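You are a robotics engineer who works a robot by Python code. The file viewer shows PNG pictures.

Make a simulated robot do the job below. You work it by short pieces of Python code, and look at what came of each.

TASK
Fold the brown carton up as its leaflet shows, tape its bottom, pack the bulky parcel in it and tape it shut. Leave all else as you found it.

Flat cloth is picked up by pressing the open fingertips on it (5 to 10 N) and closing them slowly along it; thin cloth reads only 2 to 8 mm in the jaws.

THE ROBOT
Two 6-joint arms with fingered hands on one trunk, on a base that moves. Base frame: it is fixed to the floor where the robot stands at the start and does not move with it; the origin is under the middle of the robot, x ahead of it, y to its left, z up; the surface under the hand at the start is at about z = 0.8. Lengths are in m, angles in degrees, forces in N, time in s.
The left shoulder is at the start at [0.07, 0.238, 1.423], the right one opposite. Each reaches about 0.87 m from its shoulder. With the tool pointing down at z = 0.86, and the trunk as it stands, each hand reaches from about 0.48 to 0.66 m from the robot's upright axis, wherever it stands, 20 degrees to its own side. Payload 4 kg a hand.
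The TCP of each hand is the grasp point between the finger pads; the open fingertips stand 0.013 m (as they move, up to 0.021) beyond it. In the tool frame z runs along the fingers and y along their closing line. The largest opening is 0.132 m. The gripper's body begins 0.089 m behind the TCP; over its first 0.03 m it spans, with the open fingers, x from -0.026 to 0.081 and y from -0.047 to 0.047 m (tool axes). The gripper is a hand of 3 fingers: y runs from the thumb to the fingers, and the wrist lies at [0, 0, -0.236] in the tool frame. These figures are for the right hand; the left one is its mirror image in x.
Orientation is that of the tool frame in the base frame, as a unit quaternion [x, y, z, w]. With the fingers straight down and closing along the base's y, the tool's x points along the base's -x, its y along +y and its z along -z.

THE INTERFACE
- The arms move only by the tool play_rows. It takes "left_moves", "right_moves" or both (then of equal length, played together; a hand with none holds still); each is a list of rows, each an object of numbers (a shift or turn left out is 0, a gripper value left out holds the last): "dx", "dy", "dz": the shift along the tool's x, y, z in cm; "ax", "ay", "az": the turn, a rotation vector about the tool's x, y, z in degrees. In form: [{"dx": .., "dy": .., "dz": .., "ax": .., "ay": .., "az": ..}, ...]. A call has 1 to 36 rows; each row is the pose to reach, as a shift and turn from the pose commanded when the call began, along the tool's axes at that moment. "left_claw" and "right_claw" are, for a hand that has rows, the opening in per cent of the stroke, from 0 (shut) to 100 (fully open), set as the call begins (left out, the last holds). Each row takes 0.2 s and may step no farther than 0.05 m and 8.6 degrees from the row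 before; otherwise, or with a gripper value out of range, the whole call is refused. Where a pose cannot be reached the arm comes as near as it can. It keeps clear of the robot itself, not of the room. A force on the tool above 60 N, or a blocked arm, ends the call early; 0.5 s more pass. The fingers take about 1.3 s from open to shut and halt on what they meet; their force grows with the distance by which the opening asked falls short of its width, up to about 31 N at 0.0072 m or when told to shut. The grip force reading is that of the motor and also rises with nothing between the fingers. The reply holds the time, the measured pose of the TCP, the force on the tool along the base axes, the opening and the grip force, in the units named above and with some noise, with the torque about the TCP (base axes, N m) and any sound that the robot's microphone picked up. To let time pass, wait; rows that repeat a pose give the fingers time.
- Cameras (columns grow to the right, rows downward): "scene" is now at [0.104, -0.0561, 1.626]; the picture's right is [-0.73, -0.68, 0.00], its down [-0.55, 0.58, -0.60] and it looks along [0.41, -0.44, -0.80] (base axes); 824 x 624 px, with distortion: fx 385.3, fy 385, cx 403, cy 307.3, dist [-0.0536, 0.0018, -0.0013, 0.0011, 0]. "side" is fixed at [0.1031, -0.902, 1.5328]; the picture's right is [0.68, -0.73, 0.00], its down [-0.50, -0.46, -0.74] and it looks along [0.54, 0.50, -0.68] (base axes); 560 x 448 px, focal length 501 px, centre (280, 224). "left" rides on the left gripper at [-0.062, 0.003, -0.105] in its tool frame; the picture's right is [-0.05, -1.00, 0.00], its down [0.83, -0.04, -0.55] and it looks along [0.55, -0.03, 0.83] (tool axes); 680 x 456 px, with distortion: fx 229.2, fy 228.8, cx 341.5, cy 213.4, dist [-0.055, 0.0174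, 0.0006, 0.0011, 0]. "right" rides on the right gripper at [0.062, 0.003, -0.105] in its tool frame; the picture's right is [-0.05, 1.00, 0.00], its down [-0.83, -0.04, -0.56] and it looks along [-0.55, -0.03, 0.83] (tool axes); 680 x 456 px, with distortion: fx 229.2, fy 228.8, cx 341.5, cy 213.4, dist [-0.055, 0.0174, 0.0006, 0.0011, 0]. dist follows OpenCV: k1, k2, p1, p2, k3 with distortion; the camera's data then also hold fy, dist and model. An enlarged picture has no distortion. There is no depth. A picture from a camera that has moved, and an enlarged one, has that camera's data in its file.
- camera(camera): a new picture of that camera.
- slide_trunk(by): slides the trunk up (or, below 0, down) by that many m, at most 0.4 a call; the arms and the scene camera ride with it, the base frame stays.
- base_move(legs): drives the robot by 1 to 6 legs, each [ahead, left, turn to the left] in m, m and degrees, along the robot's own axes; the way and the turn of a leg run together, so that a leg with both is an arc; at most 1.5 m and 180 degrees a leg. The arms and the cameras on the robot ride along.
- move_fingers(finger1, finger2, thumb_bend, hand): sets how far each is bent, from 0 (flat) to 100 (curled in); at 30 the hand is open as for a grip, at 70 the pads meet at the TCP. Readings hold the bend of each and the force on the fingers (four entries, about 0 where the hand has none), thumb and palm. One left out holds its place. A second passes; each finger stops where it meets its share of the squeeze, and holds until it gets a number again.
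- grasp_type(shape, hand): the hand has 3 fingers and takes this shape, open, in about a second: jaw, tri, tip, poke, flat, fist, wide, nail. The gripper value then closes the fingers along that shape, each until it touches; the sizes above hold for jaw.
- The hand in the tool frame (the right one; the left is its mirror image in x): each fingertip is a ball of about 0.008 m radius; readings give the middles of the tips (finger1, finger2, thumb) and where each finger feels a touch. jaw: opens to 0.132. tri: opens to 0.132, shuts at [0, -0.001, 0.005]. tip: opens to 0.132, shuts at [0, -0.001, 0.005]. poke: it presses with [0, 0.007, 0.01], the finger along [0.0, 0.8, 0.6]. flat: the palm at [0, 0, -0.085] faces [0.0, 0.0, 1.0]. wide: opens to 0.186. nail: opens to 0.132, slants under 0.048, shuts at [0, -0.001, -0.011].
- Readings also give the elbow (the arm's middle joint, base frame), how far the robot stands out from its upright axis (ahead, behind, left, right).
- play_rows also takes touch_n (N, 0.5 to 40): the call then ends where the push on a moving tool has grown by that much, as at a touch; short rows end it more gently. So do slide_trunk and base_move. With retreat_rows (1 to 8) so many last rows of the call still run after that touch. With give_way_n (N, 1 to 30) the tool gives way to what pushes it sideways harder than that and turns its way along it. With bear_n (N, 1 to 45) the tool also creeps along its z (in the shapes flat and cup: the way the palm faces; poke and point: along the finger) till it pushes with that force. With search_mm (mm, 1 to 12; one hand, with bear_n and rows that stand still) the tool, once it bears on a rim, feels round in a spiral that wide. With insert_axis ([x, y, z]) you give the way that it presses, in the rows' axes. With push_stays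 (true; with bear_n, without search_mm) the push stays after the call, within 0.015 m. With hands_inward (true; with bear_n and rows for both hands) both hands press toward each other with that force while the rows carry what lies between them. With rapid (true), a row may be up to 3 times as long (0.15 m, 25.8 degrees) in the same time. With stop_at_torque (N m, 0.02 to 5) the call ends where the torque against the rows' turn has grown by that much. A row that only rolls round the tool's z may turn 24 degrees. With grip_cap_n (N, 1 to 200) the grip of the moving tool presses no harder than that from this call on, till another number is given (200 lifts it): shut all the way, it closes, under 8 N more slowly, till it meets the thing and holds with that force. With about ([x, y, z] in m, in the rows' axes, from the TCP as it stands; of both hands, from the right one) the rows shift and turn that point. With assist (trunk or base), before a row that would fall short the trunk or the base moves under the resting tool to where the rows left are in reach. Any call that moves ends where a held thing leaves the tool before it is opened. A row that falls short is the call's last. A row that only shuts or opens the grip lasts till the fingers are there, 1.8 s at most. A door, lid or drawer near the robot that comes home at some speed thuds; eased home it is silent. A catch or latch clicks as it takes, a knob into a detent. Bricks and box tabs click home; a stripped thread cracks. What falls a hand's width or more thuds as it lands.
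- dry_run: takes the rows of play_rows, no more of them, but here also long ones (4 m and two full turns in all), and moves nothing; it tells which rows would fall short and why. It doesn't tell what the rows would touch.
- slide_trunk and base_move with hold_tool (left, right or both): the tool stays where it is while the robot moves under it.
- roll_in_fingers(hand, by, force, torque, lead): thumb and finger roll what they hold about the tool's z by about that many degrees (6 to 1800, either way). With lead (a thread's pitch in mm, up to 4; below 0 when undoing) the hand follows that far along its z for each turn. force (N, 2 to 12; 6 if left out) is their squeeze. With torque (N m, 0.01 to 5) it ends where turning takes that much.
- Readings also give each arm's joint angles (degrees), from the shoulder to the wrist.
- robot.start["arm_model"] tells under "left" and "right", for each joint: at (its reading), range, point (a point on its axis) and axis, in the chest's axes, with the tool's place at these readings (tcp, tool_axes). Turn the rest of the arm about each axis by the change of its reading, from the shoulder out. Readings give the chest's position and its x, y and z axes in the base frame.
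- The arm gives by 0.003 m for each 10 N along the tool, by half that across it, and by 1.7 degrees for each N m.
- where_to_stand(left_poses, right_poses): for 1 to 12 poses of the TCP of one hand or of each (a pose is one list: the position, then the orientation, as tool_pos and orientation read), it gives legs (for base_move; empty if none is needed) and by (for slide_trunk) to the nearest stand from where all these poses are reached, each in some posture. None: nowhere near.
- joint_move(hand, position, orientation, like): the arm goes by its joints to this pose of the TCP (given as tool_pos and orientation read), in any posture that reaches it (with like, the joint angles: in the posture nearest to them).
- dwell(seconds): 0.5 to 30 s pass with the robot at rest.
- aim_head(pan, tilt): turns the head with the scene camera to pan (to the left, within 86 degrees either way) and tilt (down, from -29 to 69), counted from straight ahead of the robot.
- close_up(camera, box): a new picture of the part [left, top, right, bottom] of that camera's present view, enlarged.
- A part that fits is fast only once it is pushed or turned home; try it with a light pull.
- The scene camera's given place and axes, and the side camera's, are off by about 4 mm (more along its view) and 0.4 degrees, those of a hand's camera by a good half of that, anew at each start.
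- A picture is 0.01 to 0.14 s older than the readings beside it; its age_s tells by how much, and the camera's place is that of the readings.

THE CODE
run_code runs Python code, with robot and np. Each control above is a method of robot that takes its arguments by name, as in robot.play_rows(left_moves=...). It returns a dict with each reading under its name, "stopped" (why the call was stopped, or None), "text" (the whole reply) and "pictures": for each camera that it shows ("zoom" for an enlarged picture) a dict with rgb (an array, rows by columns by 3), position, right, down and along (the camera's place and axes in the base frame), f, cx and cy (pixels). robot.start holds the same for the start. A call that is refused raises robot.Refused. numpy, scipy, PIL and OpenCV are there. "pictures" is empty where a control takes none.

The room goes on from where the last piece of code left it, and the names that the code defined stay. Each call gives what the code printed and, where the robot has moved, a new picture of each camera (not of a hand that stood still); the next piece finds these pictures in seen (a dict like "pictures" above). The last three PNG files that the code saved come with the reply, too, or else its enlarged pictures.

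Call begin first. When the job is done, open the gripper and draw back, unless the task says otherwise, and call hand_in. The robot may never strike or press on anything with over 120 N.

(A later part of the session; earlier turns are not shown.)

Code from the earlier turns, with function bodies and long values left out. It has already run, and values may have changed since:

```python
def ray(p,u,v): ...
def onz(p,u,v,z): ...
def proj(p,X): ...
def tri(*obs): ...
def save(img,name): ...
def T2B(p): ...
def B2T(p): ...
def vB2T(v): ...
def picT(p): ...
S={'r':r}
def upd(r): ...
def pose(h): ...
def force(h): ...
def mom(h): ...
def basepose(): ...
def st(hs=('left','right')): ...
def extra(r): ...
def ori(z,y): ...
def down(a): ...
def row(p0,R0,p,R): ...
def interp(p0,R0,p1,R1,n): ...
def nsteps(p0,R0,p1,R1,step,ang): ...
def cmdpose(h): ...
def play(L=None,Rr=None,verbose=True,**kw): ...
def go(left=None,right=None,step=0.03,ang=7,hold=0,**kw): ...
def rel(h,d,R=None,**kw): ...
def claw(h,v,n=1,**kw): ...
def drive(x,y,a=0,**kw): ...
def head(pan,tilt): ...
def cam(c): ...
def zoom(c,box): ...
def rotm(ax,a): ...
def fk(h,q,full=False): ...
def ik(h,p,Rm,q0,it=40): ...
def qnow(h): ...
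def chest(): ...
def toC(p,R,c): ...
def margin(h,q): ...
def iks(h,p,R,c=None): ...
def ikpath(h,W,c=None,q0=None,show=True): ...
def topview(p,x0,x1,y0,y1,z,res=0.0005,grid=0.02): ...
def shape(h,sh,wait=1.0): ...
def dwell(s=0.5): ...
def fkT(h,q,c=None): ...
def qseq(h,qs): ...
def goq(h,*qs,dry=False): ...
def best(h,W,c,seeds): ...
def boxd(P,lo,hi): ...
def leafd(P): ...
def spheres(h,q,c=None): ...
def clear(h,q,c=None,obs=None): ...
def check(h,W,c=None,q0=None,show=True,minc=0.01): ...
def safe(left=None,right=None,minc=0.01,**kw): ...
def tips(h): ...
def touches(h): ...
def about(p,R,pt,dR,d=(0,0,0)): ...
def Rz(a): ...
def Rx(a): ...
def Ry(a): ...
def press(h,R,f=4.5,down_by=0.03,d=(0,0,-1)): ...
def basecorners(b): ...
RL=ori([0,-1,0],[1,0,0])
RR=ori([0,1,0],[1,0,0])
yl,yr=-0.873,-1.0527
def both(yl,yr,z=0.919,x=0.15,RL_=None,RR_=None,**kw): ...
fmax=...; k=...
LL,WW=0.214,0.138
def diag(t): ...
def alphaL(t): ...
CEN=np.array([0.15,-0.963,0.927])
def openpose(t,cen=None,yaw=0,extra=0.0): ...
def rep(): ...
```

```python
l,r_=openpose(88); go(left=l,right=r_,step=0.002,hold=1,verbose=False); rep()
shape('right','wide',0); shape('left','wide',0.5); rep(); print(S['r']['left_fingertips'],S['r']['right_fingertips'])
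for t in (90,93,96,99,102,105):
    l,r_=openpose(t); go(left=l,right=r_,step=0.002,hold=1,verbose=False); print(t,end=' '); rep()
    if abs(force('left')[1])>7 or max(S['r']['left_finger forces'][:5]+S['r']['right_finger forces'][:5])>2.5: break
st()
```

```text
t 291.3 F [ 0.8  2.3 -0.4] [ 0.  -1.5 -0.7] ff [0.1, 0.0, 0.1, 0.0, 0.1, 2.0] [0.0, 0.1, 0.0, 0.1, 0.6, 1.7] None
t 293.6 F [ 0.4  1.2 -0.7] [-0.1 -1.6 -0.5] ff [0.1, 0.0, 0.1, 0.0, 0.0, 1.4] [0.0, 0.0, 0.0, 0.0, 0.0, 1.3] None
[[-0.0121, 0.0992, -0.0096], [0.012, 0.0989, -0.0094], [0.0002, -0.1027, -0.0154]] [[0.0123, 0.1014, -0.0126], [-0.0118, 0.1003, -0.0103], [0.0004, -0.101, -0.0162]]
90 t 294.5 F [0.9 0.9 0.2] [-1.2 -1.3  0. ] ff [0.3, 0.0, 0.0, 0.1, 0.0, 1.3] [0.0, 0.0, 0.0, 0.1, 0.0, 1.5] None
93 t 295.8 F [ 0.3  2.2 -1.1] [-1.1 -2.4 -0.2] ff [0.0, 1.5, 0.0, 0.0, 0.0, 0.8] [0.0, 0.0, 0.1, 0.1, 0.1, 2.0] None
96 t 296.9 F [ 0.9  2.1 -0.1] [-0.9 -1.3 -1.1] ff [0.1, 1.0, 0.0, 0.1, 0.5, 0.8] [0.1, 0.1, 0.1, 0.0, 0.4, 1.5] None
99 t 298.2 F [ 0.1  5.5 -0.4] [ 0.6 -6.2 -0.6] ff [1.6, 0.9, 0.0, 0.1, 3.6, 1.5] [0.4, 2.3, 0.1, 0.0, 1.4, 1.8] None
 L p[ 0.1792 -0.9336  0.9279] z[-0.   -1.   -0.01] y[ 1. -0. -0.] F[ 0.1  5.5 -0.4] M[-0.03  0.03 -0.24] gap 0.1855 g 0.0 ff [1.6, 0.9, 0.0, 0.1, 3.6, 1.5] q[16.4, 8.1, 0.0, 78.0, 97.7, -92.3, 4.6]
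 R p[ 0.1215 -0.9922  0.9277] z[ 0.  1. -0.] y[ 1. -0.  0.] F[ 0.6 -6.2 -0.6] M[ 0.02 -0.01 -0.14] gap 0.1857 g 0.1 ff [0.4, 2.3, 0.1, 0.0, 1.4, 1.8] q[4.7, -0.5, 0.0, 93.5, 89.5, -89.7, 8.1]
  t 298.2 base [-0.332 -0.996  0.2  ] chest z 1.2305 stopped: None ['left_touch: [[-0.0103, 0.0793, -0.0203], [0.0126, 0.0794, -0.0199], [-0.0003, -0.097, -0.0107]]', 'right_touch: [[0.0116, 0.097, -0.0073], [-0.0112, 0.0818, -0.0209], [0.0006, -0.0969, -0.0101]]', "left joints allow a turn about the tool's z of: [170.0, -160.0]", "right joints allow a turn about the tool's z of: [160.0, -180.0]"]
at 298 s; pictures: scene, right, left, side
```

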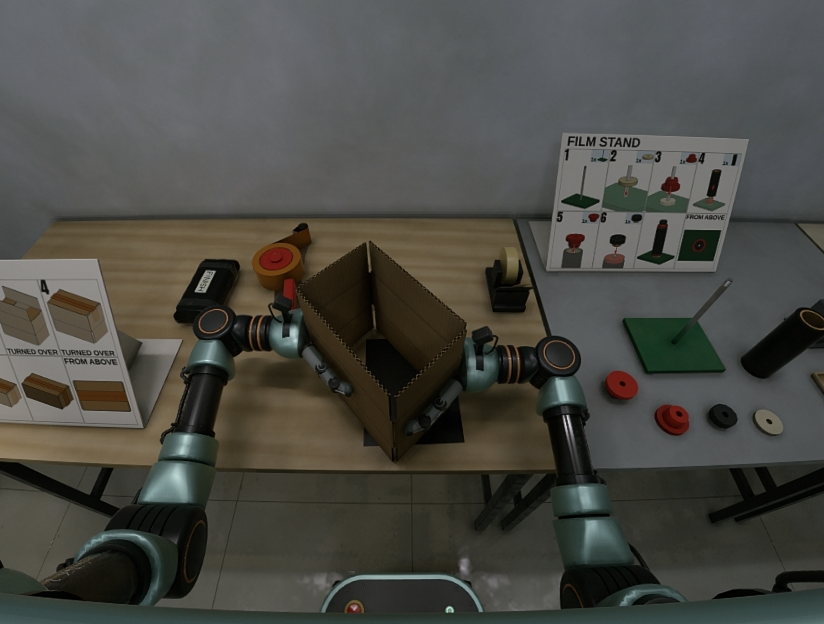

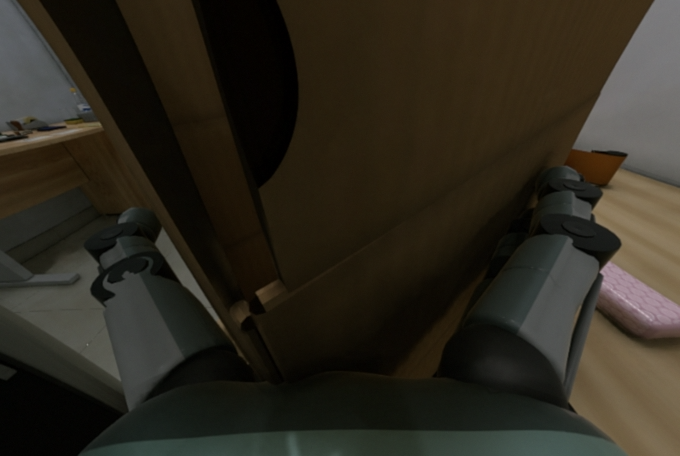

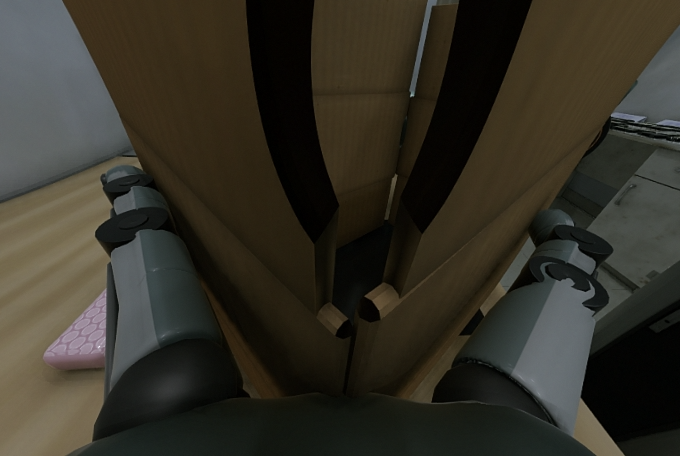

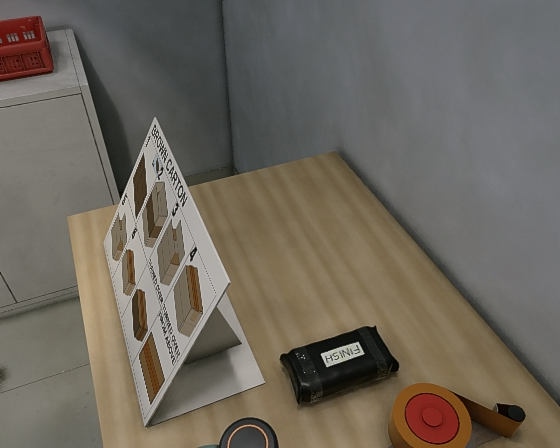

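```python
print('feet',onz(picT(seen['scene']),478,527,0.02),onz(picT(seen['scene']),505,528,0.02))
upd(robot.slide_trunk(by=0.05)); rep()
b=basepose(); print(b)
cen=(pose('left')[0]+pose('right')[0])/2; loc=Rz(-b[2]).apply(cen-[b[0],b[1],0]); print(loc)
tb=np.array([0.135,-0.785,0])-Rz(30).apply([loc[0],loc[1],0]); print(tb,basecorners([tb[0],tb[1],30]))
c2=[tb[0],tb[1],chest()[2]-0.06,30]
cl=[clear(h,qnow(h),c2) for h in ('left','right')]; print(cl)
for t in np.linspace(0,1,7):
    c3=[tb[0],tb[1],chest()[2],30*t]; print([clear(h,qnow(h),c3) for h in ('left','right')])
dwell(20); rep()
```

```text
feet [ 0.0463 -1.2405  0.02  ] [ 0.0425 -1.3293  0.02  ]
t 299.4 F [ 0.8  5.2 -0.9] [-0.9 -5.5 -0.2] ff [1.5, 0.7, 0.0, 0.0, 2.8, 2.8] [0.4, 2.6, 0.1, 0.1, 2.9, 1.7] None
[-0.3317 -0.9965  0.2   ]
[0.4815 0.0324 0.9772]
[-0.2658 -1.0538  0.    ] [[-0.1369 -0.737 ]
 [ 0.0731 -1.1007]
 [-0.3643 -1.3532]
 [-0.5743 -0.9895]]
[(0.038, 'leaflet'), (0.044, 'table')]
[(0.117, 'table'), (0.087, 'grey')]
[(0.117, 'table'), (0.09, 'disp')]
[(0.078, 'leaflet'), (0.077, 'disp')]
[(0.042, 'leaflet'), (0.068, 'disp')]
[(0.025, 'leaflet'), (0.074, 'disp')]
[(0.037, 'leaflet'), (0.096, 'disp')]
[(0.068, 'leaflet'), (0.104, 'table')]
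t 319.4 F [-1.7  4.3 -0.2] [ 0.9 -3.4 -1.2] ff [0.1, 0.2, 0.1, 0.0, 2.6, 1.1] [2.5, 0.0, 0.0, 0.1, 1.6, 0.8] None
at 319 s; pictures: scene, right, left, side
```

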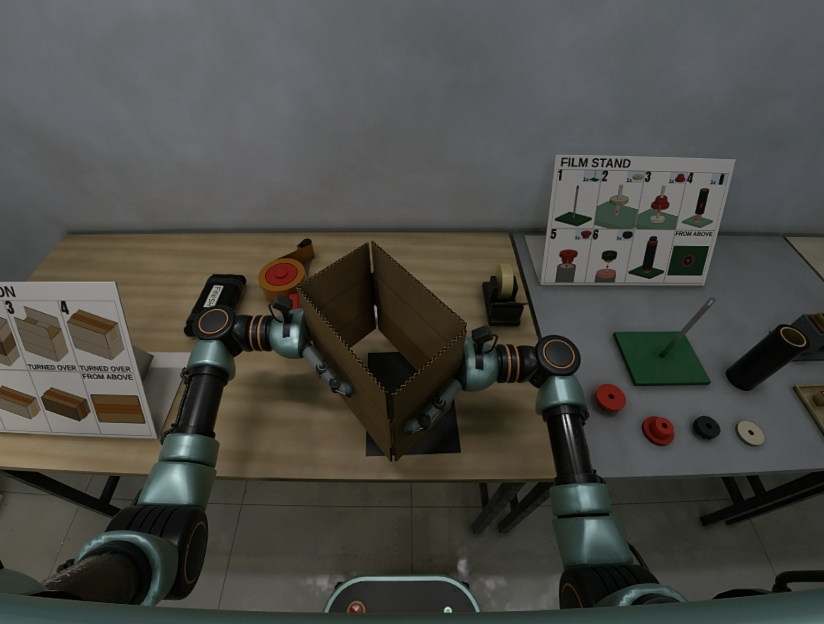

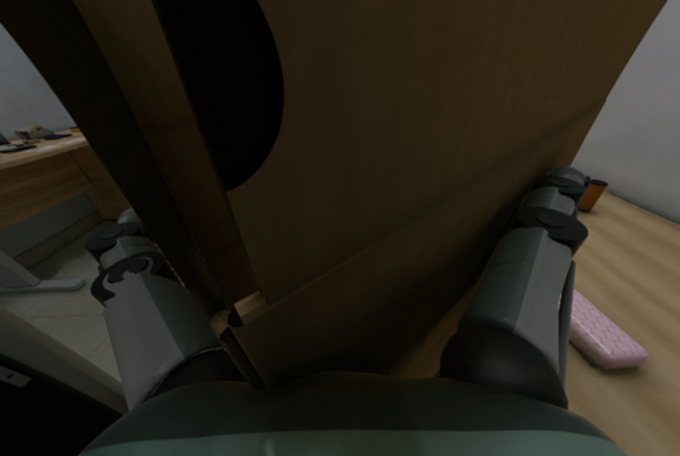

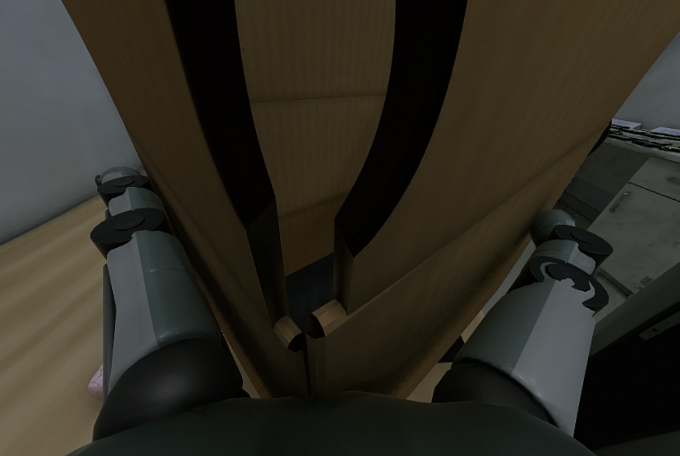

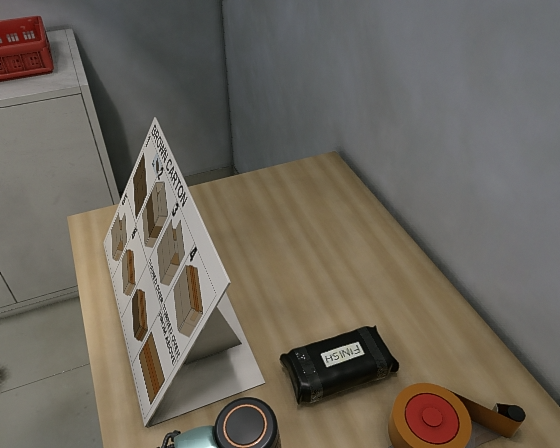

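```python
drive(-0.37,-1.08,0); drive(-0.37,-1.08,30); drive(tb[0],tb[1],30)
cl=[clear(h,qnow(h),chest()-[0,0,0.06,0]) for h in ('left','right')]; print(cl)
assert min(cl)[0]>0.015
upd(robot.slide_trunk(by=-0.04)); rep()
upd(robot.slide_trunk(by=-0.025,touch_n=1.5)); st()
```

```text
L p[ 0.1399 -1.0186  0.977 ] z[-0.01 -1.   -0.01] y[ 1.   -0.01 -0.  ] F[-0.3  4.4 -0.1] M[ 0.   -0.01 -0.12] gap 0.1857 g 0.0 ff [0.6, 0.9, 0.0, 0.0, 2.5, 0.8] q[16.2, 8.1, 0.0, 78.6, 97.6, -92.1, 4.9]
 R p[ 0.0828 -1.0747  0.9787] z[ 0.01  1.   -0.  ] y[ 1.   -0.01  0.  ] F[ 1.1 -3.8 -0.6] M[ 0.01  0.04 -0.09] gap 0.186 g 0.1 ff [2.1, 0.0, 0.1, 0.0, 1.7, 1.0] q[4.8, -0.6, 0.0, 93.6, 89.4, -89.6, 8.3]
  t 323.6 base [-0.363 -1.077  0.1  ] chest z 1.2788 stopped: None ['left_touch: [[-0.0109, 0.0787, -0.0203], [0.0106, 0.0791, -0.0196], [0.0, -0.0968, -0.0094]]', 'right_touch: [[0.0118, 0.0817, -0.0219], -, [0.0, -0.028, -0.0788]]']
 L p[ 0.0338 -0.7754  0.9769] z[ 0.49 -0.87 -0.  ] y[ 0.87  0.49 -0.  ] F[-2.3  2.5 -1.4] M[-0.03 -0.03  0.01] gap 0.1857 g 0.1 ff [0.2, 0.8, 0.0, 0.1, 1.4, 1.4] q[16.2, 8.2, 0.0, 78.5, 97.8, -92.1, 4.8]
 R p[ 0.015  -0.8539  0.9781] z[-0.49  0.87  0.  ] y[0.87 0.49 0.  ] F[ 2.8 -2.5 -0.5] M[ 0.02  0.06 -0.24] gap 0.1861 g 0.0 ff [2.4, 0.1, 0.0, 0.0, 1.5, 0.3] q[4.6, -0.4, 0.0, 93.8, 89.5, -89.2, 8.4]
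  t 331.5 base [-0.373 -1.08  30.2  ] chest z 1.2797 stopped: None ['left_touch: [-, [0.011, 0.078, -0.0198], [-0.0004, -0.0981, -0.0096]]', 'right_touch: [[0.0123, 0.0811, -0.021], -, [0.0004, -0.0276, -0.0784]]']
 L p[ 0.1417 -0.7504  0.9765] z[ 0.49 -0.87 -0.  ] y[ 0.87  0.49 -0.  ] F[-1.5  2.5 -0.3] M[-0.04  0.01  0.03] gap 0.1857 g 0.1 ff [0.3, 0.0, 0.1, 0.0, 0.9, 1.8] q[16.2, 8.3, 0.0, 78.4, 98.0, -92.2, 4.8]
 R p[ 0.1238 -0.8295  0.9767] z[-0.48  0.88  0.  ] y[ 0.88  0.48 -0.  ] F[ 1.9 -2.5 -1.5] M[ 0.02  0.01 -0.23] gap 0.1861 g 0.0 ff [0.8, 1.9, 0.1, 0.1, 1.2, 0.3] q[4.5, -0.4, 0.0, 93.9, 89.6, -89.0, 8.4]
  t 336.7 base [-0.268 -1.053 30.   ] chest z 1.2796 stopped: None ['left_touch: [[-0.0124, 0.0777, -0.0194], -, [-0.0003, -0.0972, -0.0105]]', 'right_touch: [[0.0121, 0.0798, -0.0198], [-0.0115, 0.0973, -0.0067], [0.0001, -0.0267, -0.0788]]']
[(0.034, 'leaflet'), (0.044, 'table')]
t 337.8 F [-2.   1.2 -0.7] [ 0.8 -1.8 -0.3] ff [0.3, 0.1, 0.1, 0.1, 1.0, 1.3] [1.0, 1.3, 0.0, 0.0, 1.3, 0.3] None
 L p[ 0.1407 -0.75    0.9264] z[ 0.49 -0.87 -0.  ] y[ 0.87  0.49 -0.  ] F[-0.6  1.7 -0.2] M[-0.05 -0.04  0.01] gap 0.1859 g 0.0 ff [0.0, 0.2, 0.0, 0.0, 0.3, 1.1] q[16.2, 8.4, 0.0, 78.3, 97.9, -92.1, 4.6]
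 R p[ 0.123  -0.8316  0.925 ] z[-0.48  0.88  0.01] y[ 0.88  0.48 -0.  ] F[ 0.5 -1.4 -0.8] M[ 0.02  0.04 -0.12] gap 0.1861 g 0.0 ff [1.0, 0.4, 0.1, 0.0, 1.0, 0.2] q[4.1, -0.2, 0.0, 93.9, 89.9, -88.5, 7.9]
  t 339.4 base [-0.268 -1.053 30.   ] chest z 1.2291 stopped: the force on the tool changed by as much as was asked; the commanded pose is now the measured one ['right_touch: [[0.0114, 0.0962, -0.0055], -, [-0.0001, -0.0273, -0.0792]]']
at 339 s; pictures: scene, right, left, side
```

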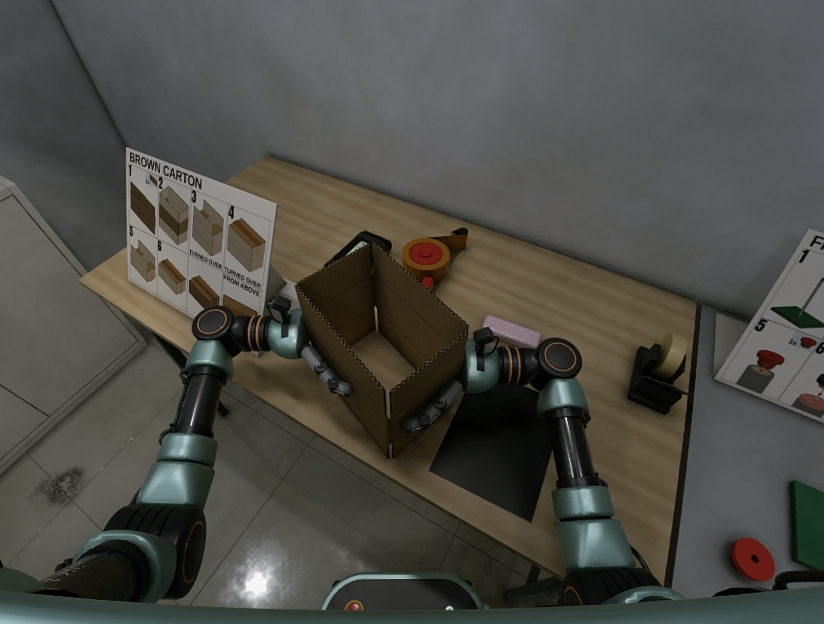

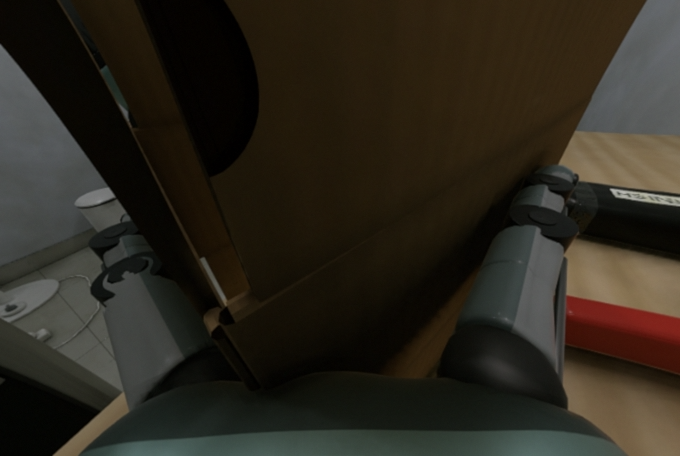

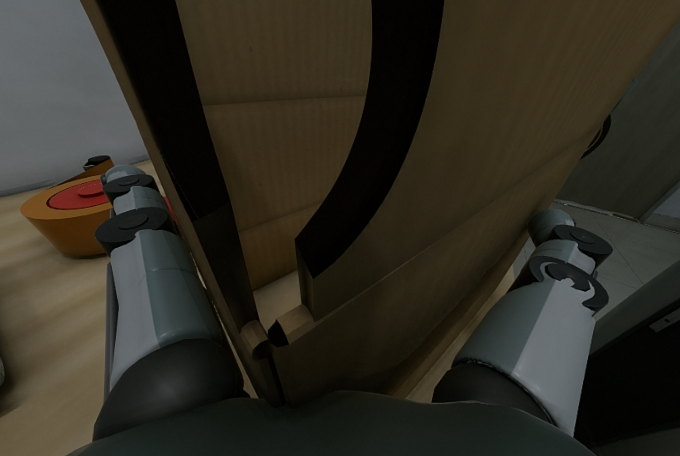

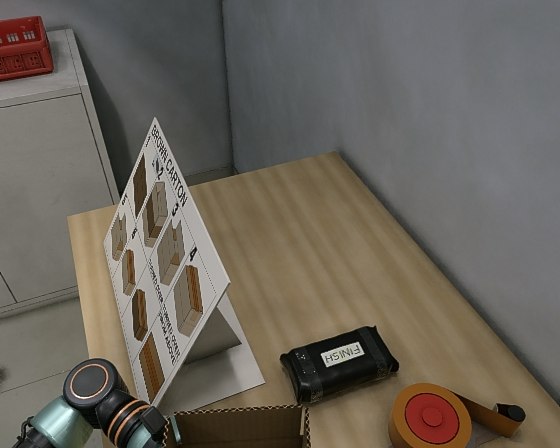

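```python
pl,Rl=pose('left'); pr,Rr_=pose('right')
safe(left=(pl+Rl.apply([0,0,-0.035]),Rl),right=(pr+Rr_.apply([0,0,-0.035]),Rr_),step=0.004)
safe(left=(pl+Rl.apply([0,0,-0.06]),Rl),right=(pr+Rr_.apply([0,0,-0.07]),Rr_),step=0.01)
dwell(2)
T1=zoom('scene',[255,215,515,475])
```

```text
l [ 0.124 -0.72   0.927] q [ 17.  13.  76. 102. -94.   3.] err 0.000 mg 21 jump 2 clear (0.044, 'leaflet')
    r [ 0.14  -0.862  0.925] q [  4.   6.  93.  96. -88.   7.] err 0.000 mg 26 jump 3 clear (0.051, 'table')
 L p[ 0.1241 -0.7184  0.9273] z[ 0.49 -0.87 -0.01] y[ 0.87  0.49 -0.  ] F[ 0.2 -0.9 -0.5] M[-0.02  0.01  0.02] gap 0.1855 g 0.1 ff [0.1, 0.0, 0.0, 0.1, 0.1, 0.0] q[16.7, 12.9, 0.0, 76.6, 102.3, -93.5, 3.7]
 R p[ 0.1398 -0.8615  0.9273] z[-0.48  0.88  0.  ] y[ 0.88  0.48 -0.  ] F[ 0.5 -0.2 -0.2] M[0.02 0.01 0.02] gap 0.1861 g 0.1 ff [0.1, 0.0, 0.1, 0.0, 0.0, 0.0] q[4.1, 5.7, 0.0, 93.9, 95.7, -88.3, 7.9]
  t 341.6 base [-0.268 -1.053 30.   ] chest z 1.229 stopped: None ["left joints allow a turn about the tool's z of: [170.0, -160.0]", "right joints allow a turn about the tool's z of: [160.0, -180.0]"]
    l [ 0.111 -0.698  0.927] q [ 17.  16.  74. 105. -95.   3.] err 0.000 mg 20 jump 1 clear (0.04, 'leaflet')
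    r [ 0.157 -0.893  0.925] q [  4.  12.  92. 102. -88.   6.] err 0.000 mg 27 jump 3 clear (0.04, 'disp')
 L p[ 0.1118 -0.6986  0.9259] z[ 0.49 -0.87 -0.  ] y[ 0.87  0.49 -0.  ] F[-0.6 -0.8 -0.6] M[0.   0.02 0.03] gap 0.1855 g 0.0 ff [0.0, 0.1, 0.0, 0.0, 0.0, 0.1] q[16.9, 16.1, 0.0, 75.2, 105.4, -94.5, 2.6]
 R p[ 0.1565 -0.8924  0.9239] z[-0.48  0.88  0.  ] y[ 0.88  0.48 -0.  ] F[ 0.2  0.8 -0.4] M[-0.01  0.    0.  ] gap 0.1861 g 0.0 ff [0.1, 0.0, 0.0, 0.0, 0.0, 0.1] q[4.0, 11.9, 0.0, 92.3, 102.0, -88.2, 6.2]
  t 342.8 base [-0.268 -1.053 30.   ] chest z 1.229 stopped: None ["left joints allow a turn about the tool's z of: [170.0, -170.0]", "right joints allow a turn about the tool's z of: [160.0, -170.0]"]
at 345 s; pictures: scene, right, left, side, 271_zoom.png
```

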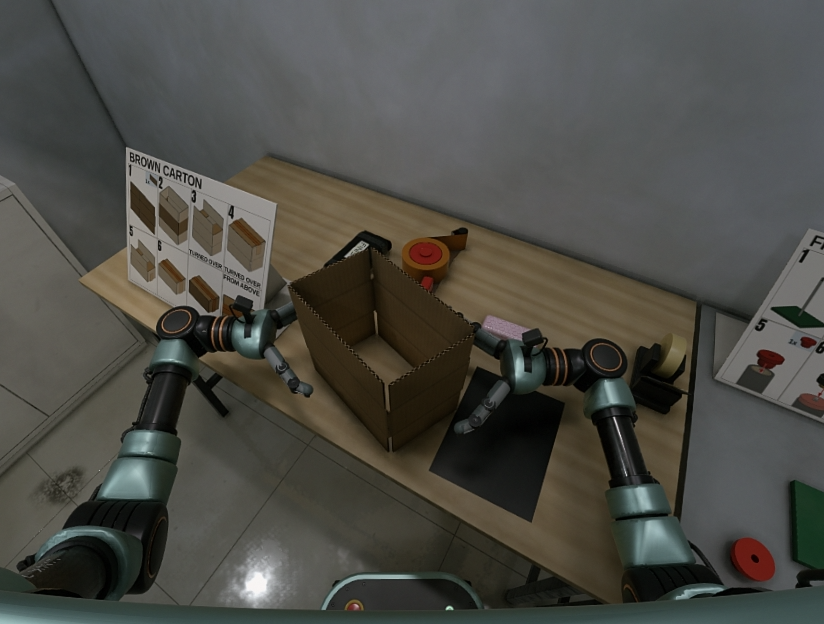

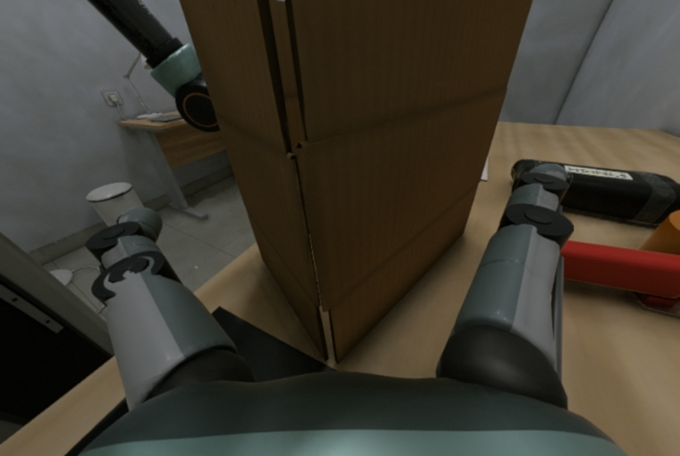

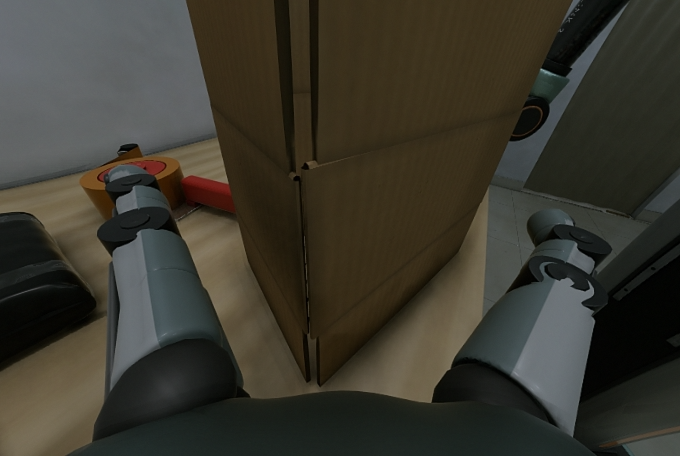

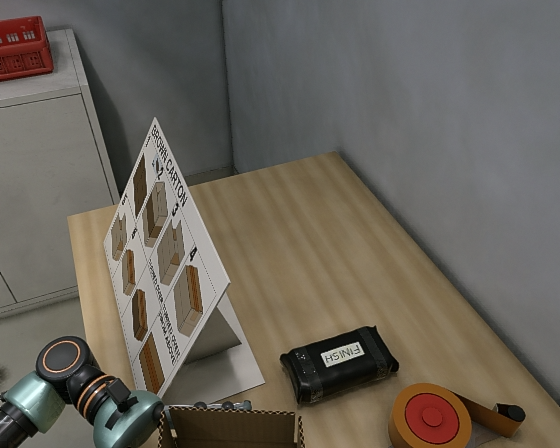

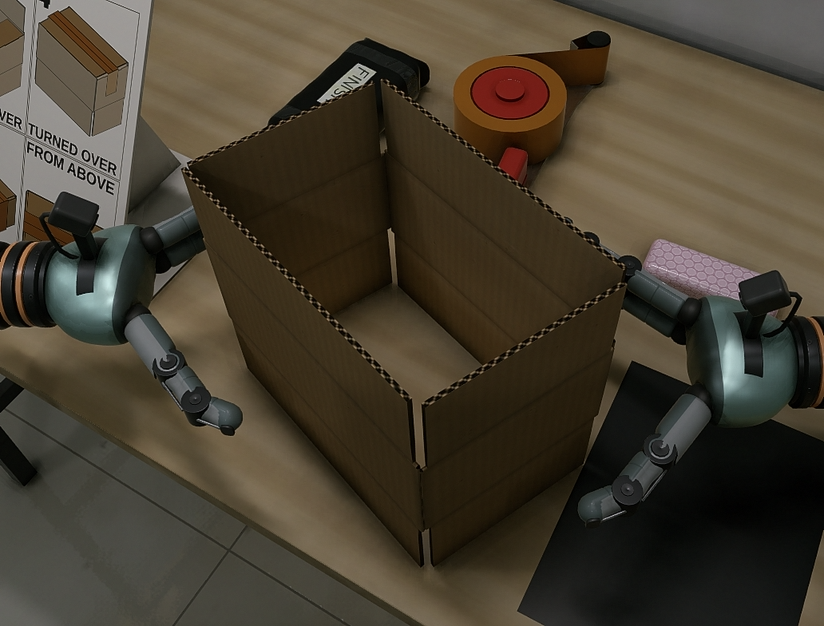

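```python
def ang(a,b): return np.degrees(np.arctan2(b[1]-a[1],b[0]-a[0]))
for z in (1.028,):
    nL=[onz(T1,184,168,z+0.003),onz(T1,411,399,z+0.003)]; fL=[onz(T1,384,83,z+0.003),onz(T1,623,272,z+0.003)]
    lW=[onz(T1,189,163,z),onz(T1,376,83,z)]; rW=[onz(T1,424,403,z),onz(T1,624,284,z)]
    for n,e in dict(nL=nL,fL=fL,lW=lW,rW=rW).items(): print(n,e[0],e[1],round(ang(*e),1),round(np.linalg.norm(e[0]-e[1]),4))
print('near bottom',onz(T1,426,567,0.8),'far bottom',onz(T1,395,285,0.8),'right bottom',onz(T1,585,465,0.8))
def onvert(p,u,v,xy):
    o,d=ray(p,u,v); t=(np.array(xy)-o[:2])@d[:2]/(d[:2]@d[:2]); return o+t*d
nb=onz(T1,426,567,0.8)
for uv in ((425,530),(421,467),(418,402)): print(onvert(T1,*uv,nb[:2]))
Ls=picT(seen['left']); print('left bottom',onz(Ls,320,386,0.8)); lb=onz(Ls,320,386,0.8)
for uv in ((318,337),(308,166),(298,177),(309,333)): print(onvert(Ls,*uv,lb[:2]))
```

```text
nL [ 0.0957 -0.6561  1.031 ] [ 0.0308 -0.8587  1.031 ] -107.8 0.2128
fL [ 0.2213 -0.7196  1.031 ] [ 0.1562 -0.9189  1.031 ] -108.1 0.2097
lW [ 0.1023 -0.6535  1.028 ] [ 0.2214 -0.713   1.028 ] -26.6 0.1332
rW [ 0.0335 -0.8646  1.028 ] [ 0.1512 -0.9222  1.028 ] -26.1 0.131
near bottom [ 0.029  -0.8617  0.8   ] far bottom [ 0.2207 -0.7146  0.8   ] right bottom [ 0.1522 -0.9253  0.8   ]
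[ 0.0297 -0.8625  0.8669]
[ 0.0298 -0.8627  0.9591]
[ 0.0302 -0.8633  1.033 ]
left bottom [ 0.0975 -0.6574  0.8   ]
[ 0.0981 -0.6569  0.8678]
[ 0.0999 -0.6556  0.9626]
[ 0.1021 -0.6536  0.9593]
[ 0.1016 -0.654   0.8731]
at 345 s; pictures: none, as the robot has not moved
```

```python
CEN=np.array([0.1263,-0.7885,0.935]); YAW=22.8
def groove(t,off):
    b=t/2-alphaL(t); dd=Rz(-b+YAW).apply([0,1,0]); d=diag(t)/2
    Rl=Rz(YAW)*RL; Rr=Rz(YAW)*RR
    return (CEN+dd*d+Rl.apply([0,0,off]),Rl),(CEN-dd*d+Rr.apply([0,0,off]),Rr)
l,r_=groove(81.6,-0.025); print(l[0],r_[0],groove(81.6,0)[0][0],groove(81.6,0)[1][0])
safe(left=l,right=r_,step=0.015)
shape('left','jaw',0); shape('right','jaw',0)
upd(robot.play_rows(left_moves=[{}]*6,right_moves=[{}]*6,left_claw=15,right_claw=15)); st()
```

```text
[ 0.0879 -0.633   0.935 ] [ 0.1647 -0.944   0.935 ] [ 0.0976 -0.6561  0.935 ] [ 0.155  -0.9209  0.935 ]
    l [ 0.088 -0.633  0.935] q [  28.   21.   57.  107. -108.   -3.] err 0.000 mg 7 jump 5 clear (0.033, 'leaflet')
    r [ 0.165 -0.944  0.935] q [ -4.  23. 100. 112. -79.   5.] err 0.000 mg 30 jump 4 clear (0.016, 'disp')
 L p[ 0.0889 -0.6332  0.9354] z[ 0.4  -0.92  0.  ] y[0.92 0.4  0.  ] F[-0.  -0.1  0.6] M[0.02 0.01 0.01] gap 0.1855 g 0.1 ff [0.0, 0.1, 0.1, 0.1, 0.1, 0.0] q[27.7, 21.3, 0.0, 57.9, 108.3, -107.8, -2.8]
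 R p[ 0.1639 -0.9448  0.9353] z[-0.39  0.92  0.  ] y[ 0.92  0.39 -0.  ] F[-0.6 -1.  -0.1] M[-0.03  0.02  0.02] gap 0.1861 g 0.1 ff [0.0, 0.0, 0.0, 0.0, 0.0, 0.0] q[-4.3, 23.4, 0.0, 100.3, 112.6, -78.8, 5.2]
  t 346.3 base [-0.268 -1.053 30.   ] chest z 1.229 stopped: None ["left joints allow a turn about the tool's z of: [170.0, -170.0]", "right joints allow a turn about the tool's z of: [160.0, -170.0]"]
 L p[ 0.0888 -0.6331  0.9352] z[ 0.4  -0.92  0.  ] y[0.92 0.4  0.  ] F[ 0.3  1.  -0.6] M[-0.    0.01 -0.01] gap 0.0201 g 0.1 ff [0.0, 0.0, 0.0, 0.0, 0.1, 0.0] q[27.6, 21.3, 0.0, 57.9, 108.3, -107.8, -2.8]
 R p[ 0.1642 -0.9446  0.9352] z[-0.39  0.92  0.  ] y[ 0.92  0.39 -0.  ] F[-0.   0.3  0. ] M[-0.05 -0.02  0.  ] gap 0.0218 g 0.0 ff [0.1, 0.0, 0.0, 0.0, 0.0, 0.0] q[-4.2, 23.3, 0.0, 100.2, 112.6, -78.9, 5.1]
  t 351.6 base [-0.268 -1.053 30.   ] chest z 1.229 stopped: None ['left_mean force: [-0.05, -0.04, 0.02]', 'right_mean force: [0.01, -0.11, -0.02]', "left joints allow a turn about the tool's z of: [170.0, -170.0]", "right joints allow a turn about the tool's z of: [160.0, -170.0]"]
at 352 s; pictures: scene, right, left, side
```

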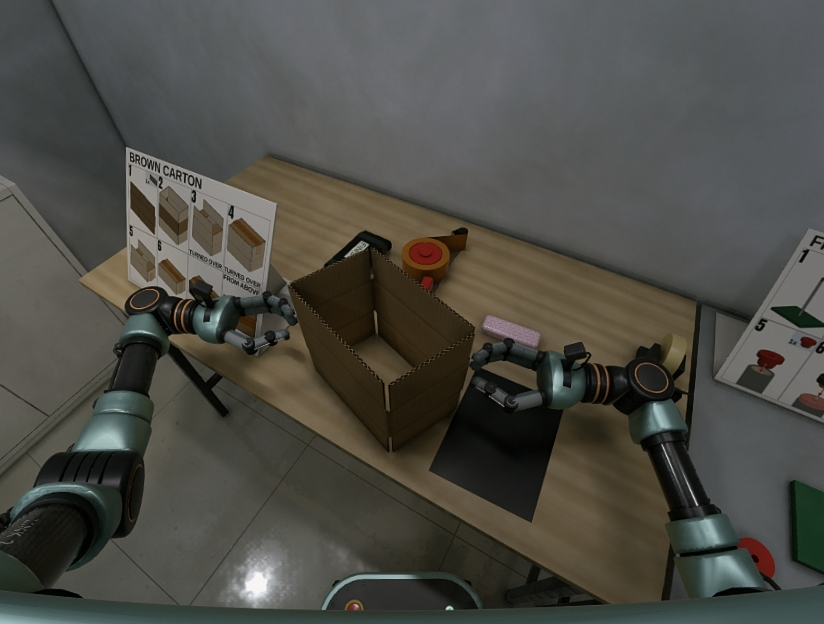

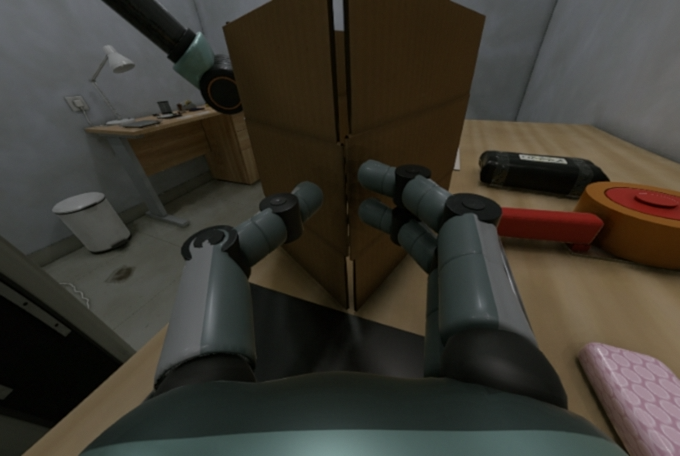

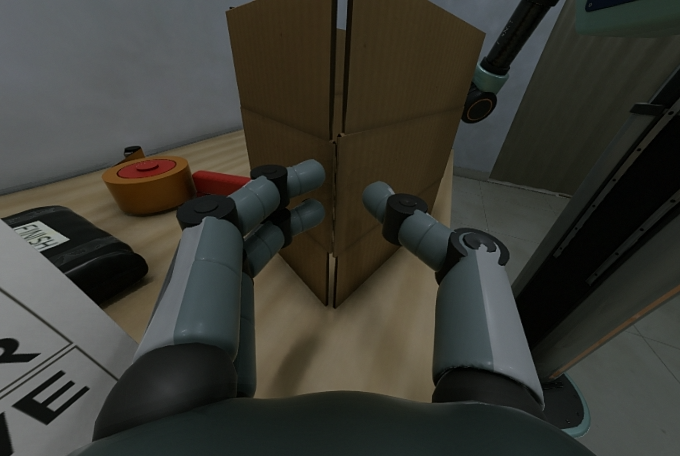

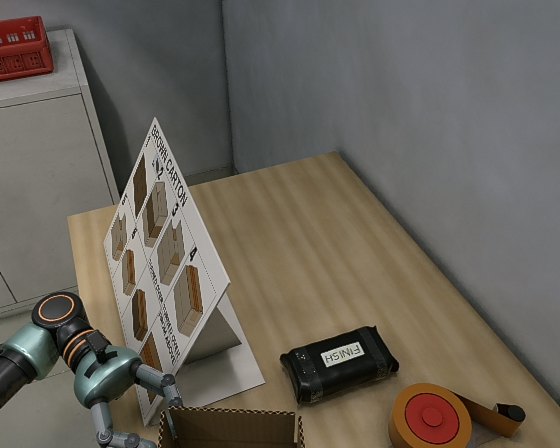

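```python
for t,off in ((81.6,0.004),(88,0.003),(95,0.002),(101,0.001),(107,0.0)):
    l,r_=groove(t,off); go(left=l,right=r_,step=0.003,hold=1,verbose=False); print(t,end=' '); rep()
    assert abs(force('left')[1])<10
T1=zoom('scene',[255,215,515,475])
l,r_=groove(90,-0.022); go(left=l,right=r_,step=0.003,verbose=False); dwell(2)
T2=zoom('scene',[255,215,515,475])
```

```text
81.6 t 354.3 F [ 0.5  1.6 -0.1] [ 0.  -1.  -0.5] ff [0.1, 1.1, 0.0, 0.1, 0.0, 0.0] [1.1, 1.0, 0.0, 0.1, 2.0, 0.0] None
88 t 355.4 F [-0.4  1.3 -0.7] [ 0.2 -0.5 -0.6] ff [1.0, 0.1, 0.1, 0.0, 0.5, 0.1] [0.1, 0.1, 0.0, 0.0, 1.1, 0.0] None
95 t 356.7 F [0.2 1.1 1.4] [-1.2 -0.5  0.4] ff [1.4, 0.5, 0.1, 0.0, 0.9, 0.0] [0.2, 0.2, 0.0, 0.1, 1.4, 0.1] None
101 t 358.4 F [0.5 1.4 1. ] [-0.  -1.9 -0.3] ff [0.9, 0.0, 0.1, 0.0, 0.1, 0.0] [0.4, 0.1, 0.0, 0.0, 0.8, 0.0] stopped in row 4 (left hand): the held thing left the tool; the commanded pose is now the measured one
107 t 359.4 F [-0.3  2.4 -0.2] [-0.3 -2.4 -0.8] ff [1.6, 0.0, 0.0, 0.0, 0.1, 0.1] [0.6, 0.2, 0.1, 0.0, 1.2, 0.0] None
at 365 s; pictures: scene, right, left, side, 283_zoom.png, 286_zoom.png
```

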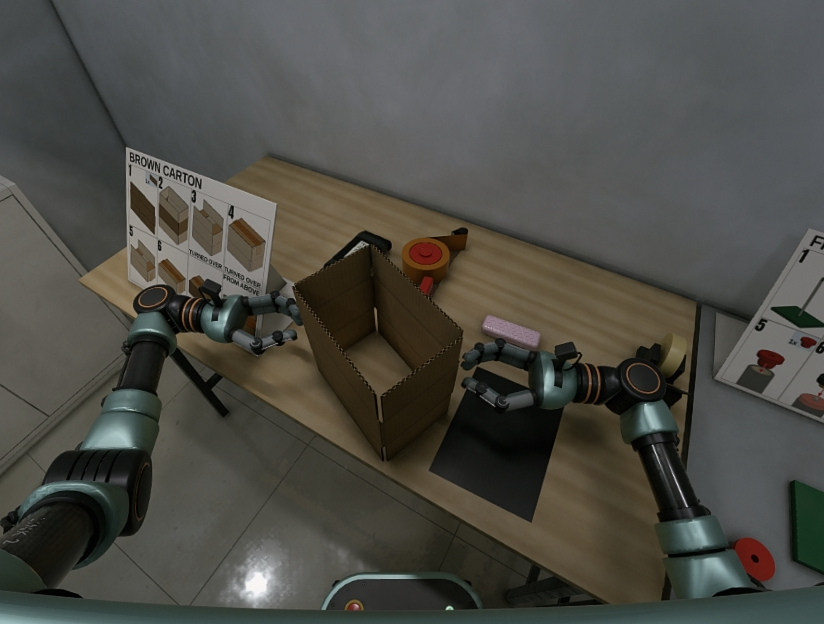

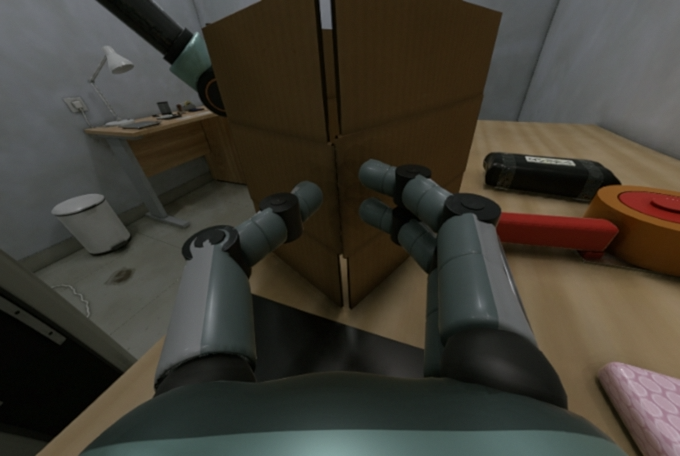

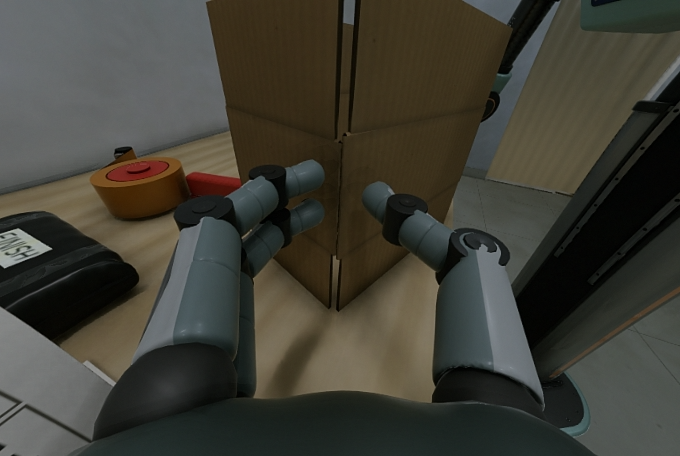

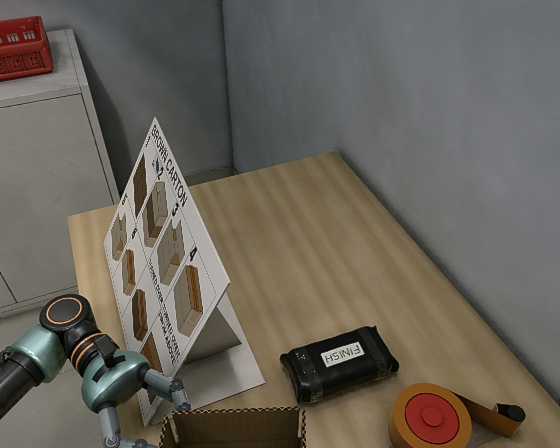

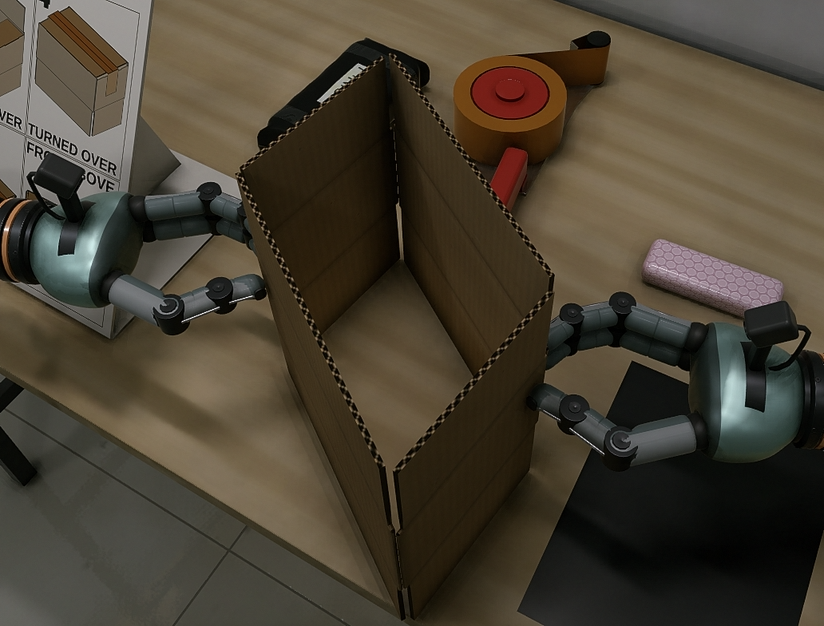

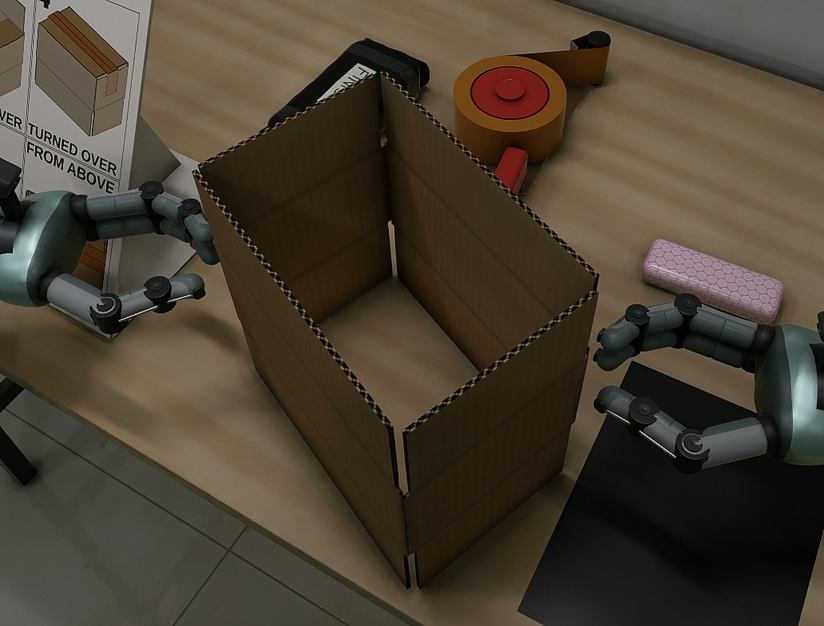

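```python
def quad(p,nL,fL,lW,rW,z=1.03):
    out={}
    for n,e,zz in (('nL',nL,z+0.003),('fL',fL,z+0.003),('lW',lW,z),('rW',rW,z)):
        a,b=onz(p,*e[:2],zz),onz(p,*e[2:],zz); out[n]=(a,b); print(n,a.round(4),b.round(4),round(ang(a,b),1),round(np.linalg.norm(a-b),4))
    print('centre',np.mean([x for v in out.values() for x in v],0)); return out
quad(T1,(238,175,383,465),(391,56,552,275),(242,169,383,57),(396,472,551,291))
Q=quad(T2,(196,171,392,426),(383,73,596,275),(200,166,376,73),(405,432,596,292))
```

```text
nL [ 0.1063 -0.6896  1.033 ] [-0.0062 -0.8662  1.033 ] -122.5 0.2094
fL [ 0.245  -0.7102  1.033 ] [ 0.1334 -0.8862  1.033 ] -122.4 0.2084
lW [ 0.1134 -0.6864  1.03  ] [ 0.2443 -0.7039  1.03  ] -7.6 0.1321
rW [-0.0051 -0.8725  1.03  ] [ 0.1255 -0.8898  1.03  ] -7.5 0.1317
centre [ 0.1196 -0.7881  1.0315]
nL [ 0.0962 -0.6657  1.033 ] [ 0.0128 -0.8591  1.033 ] -113.3 0.2107
fL [ 0.2275 -0.715   1.033 ] [ 0.1454 -0.9072  1.033 ] -113.1 0.209
lW [ 0.1025 -0.6626  1.03  ] [ 0.228  -0.7089  1.03  ] -20.2 0.1338
rW [ 0.0145 -0.8653  1.03  ] [ 0.1371 -0.9114  1.03  ] -20.6 0.131
centre [ 0.1205 -0.7869  1.0315]
at 365 s; pictures: none, as the robot has not moved
```

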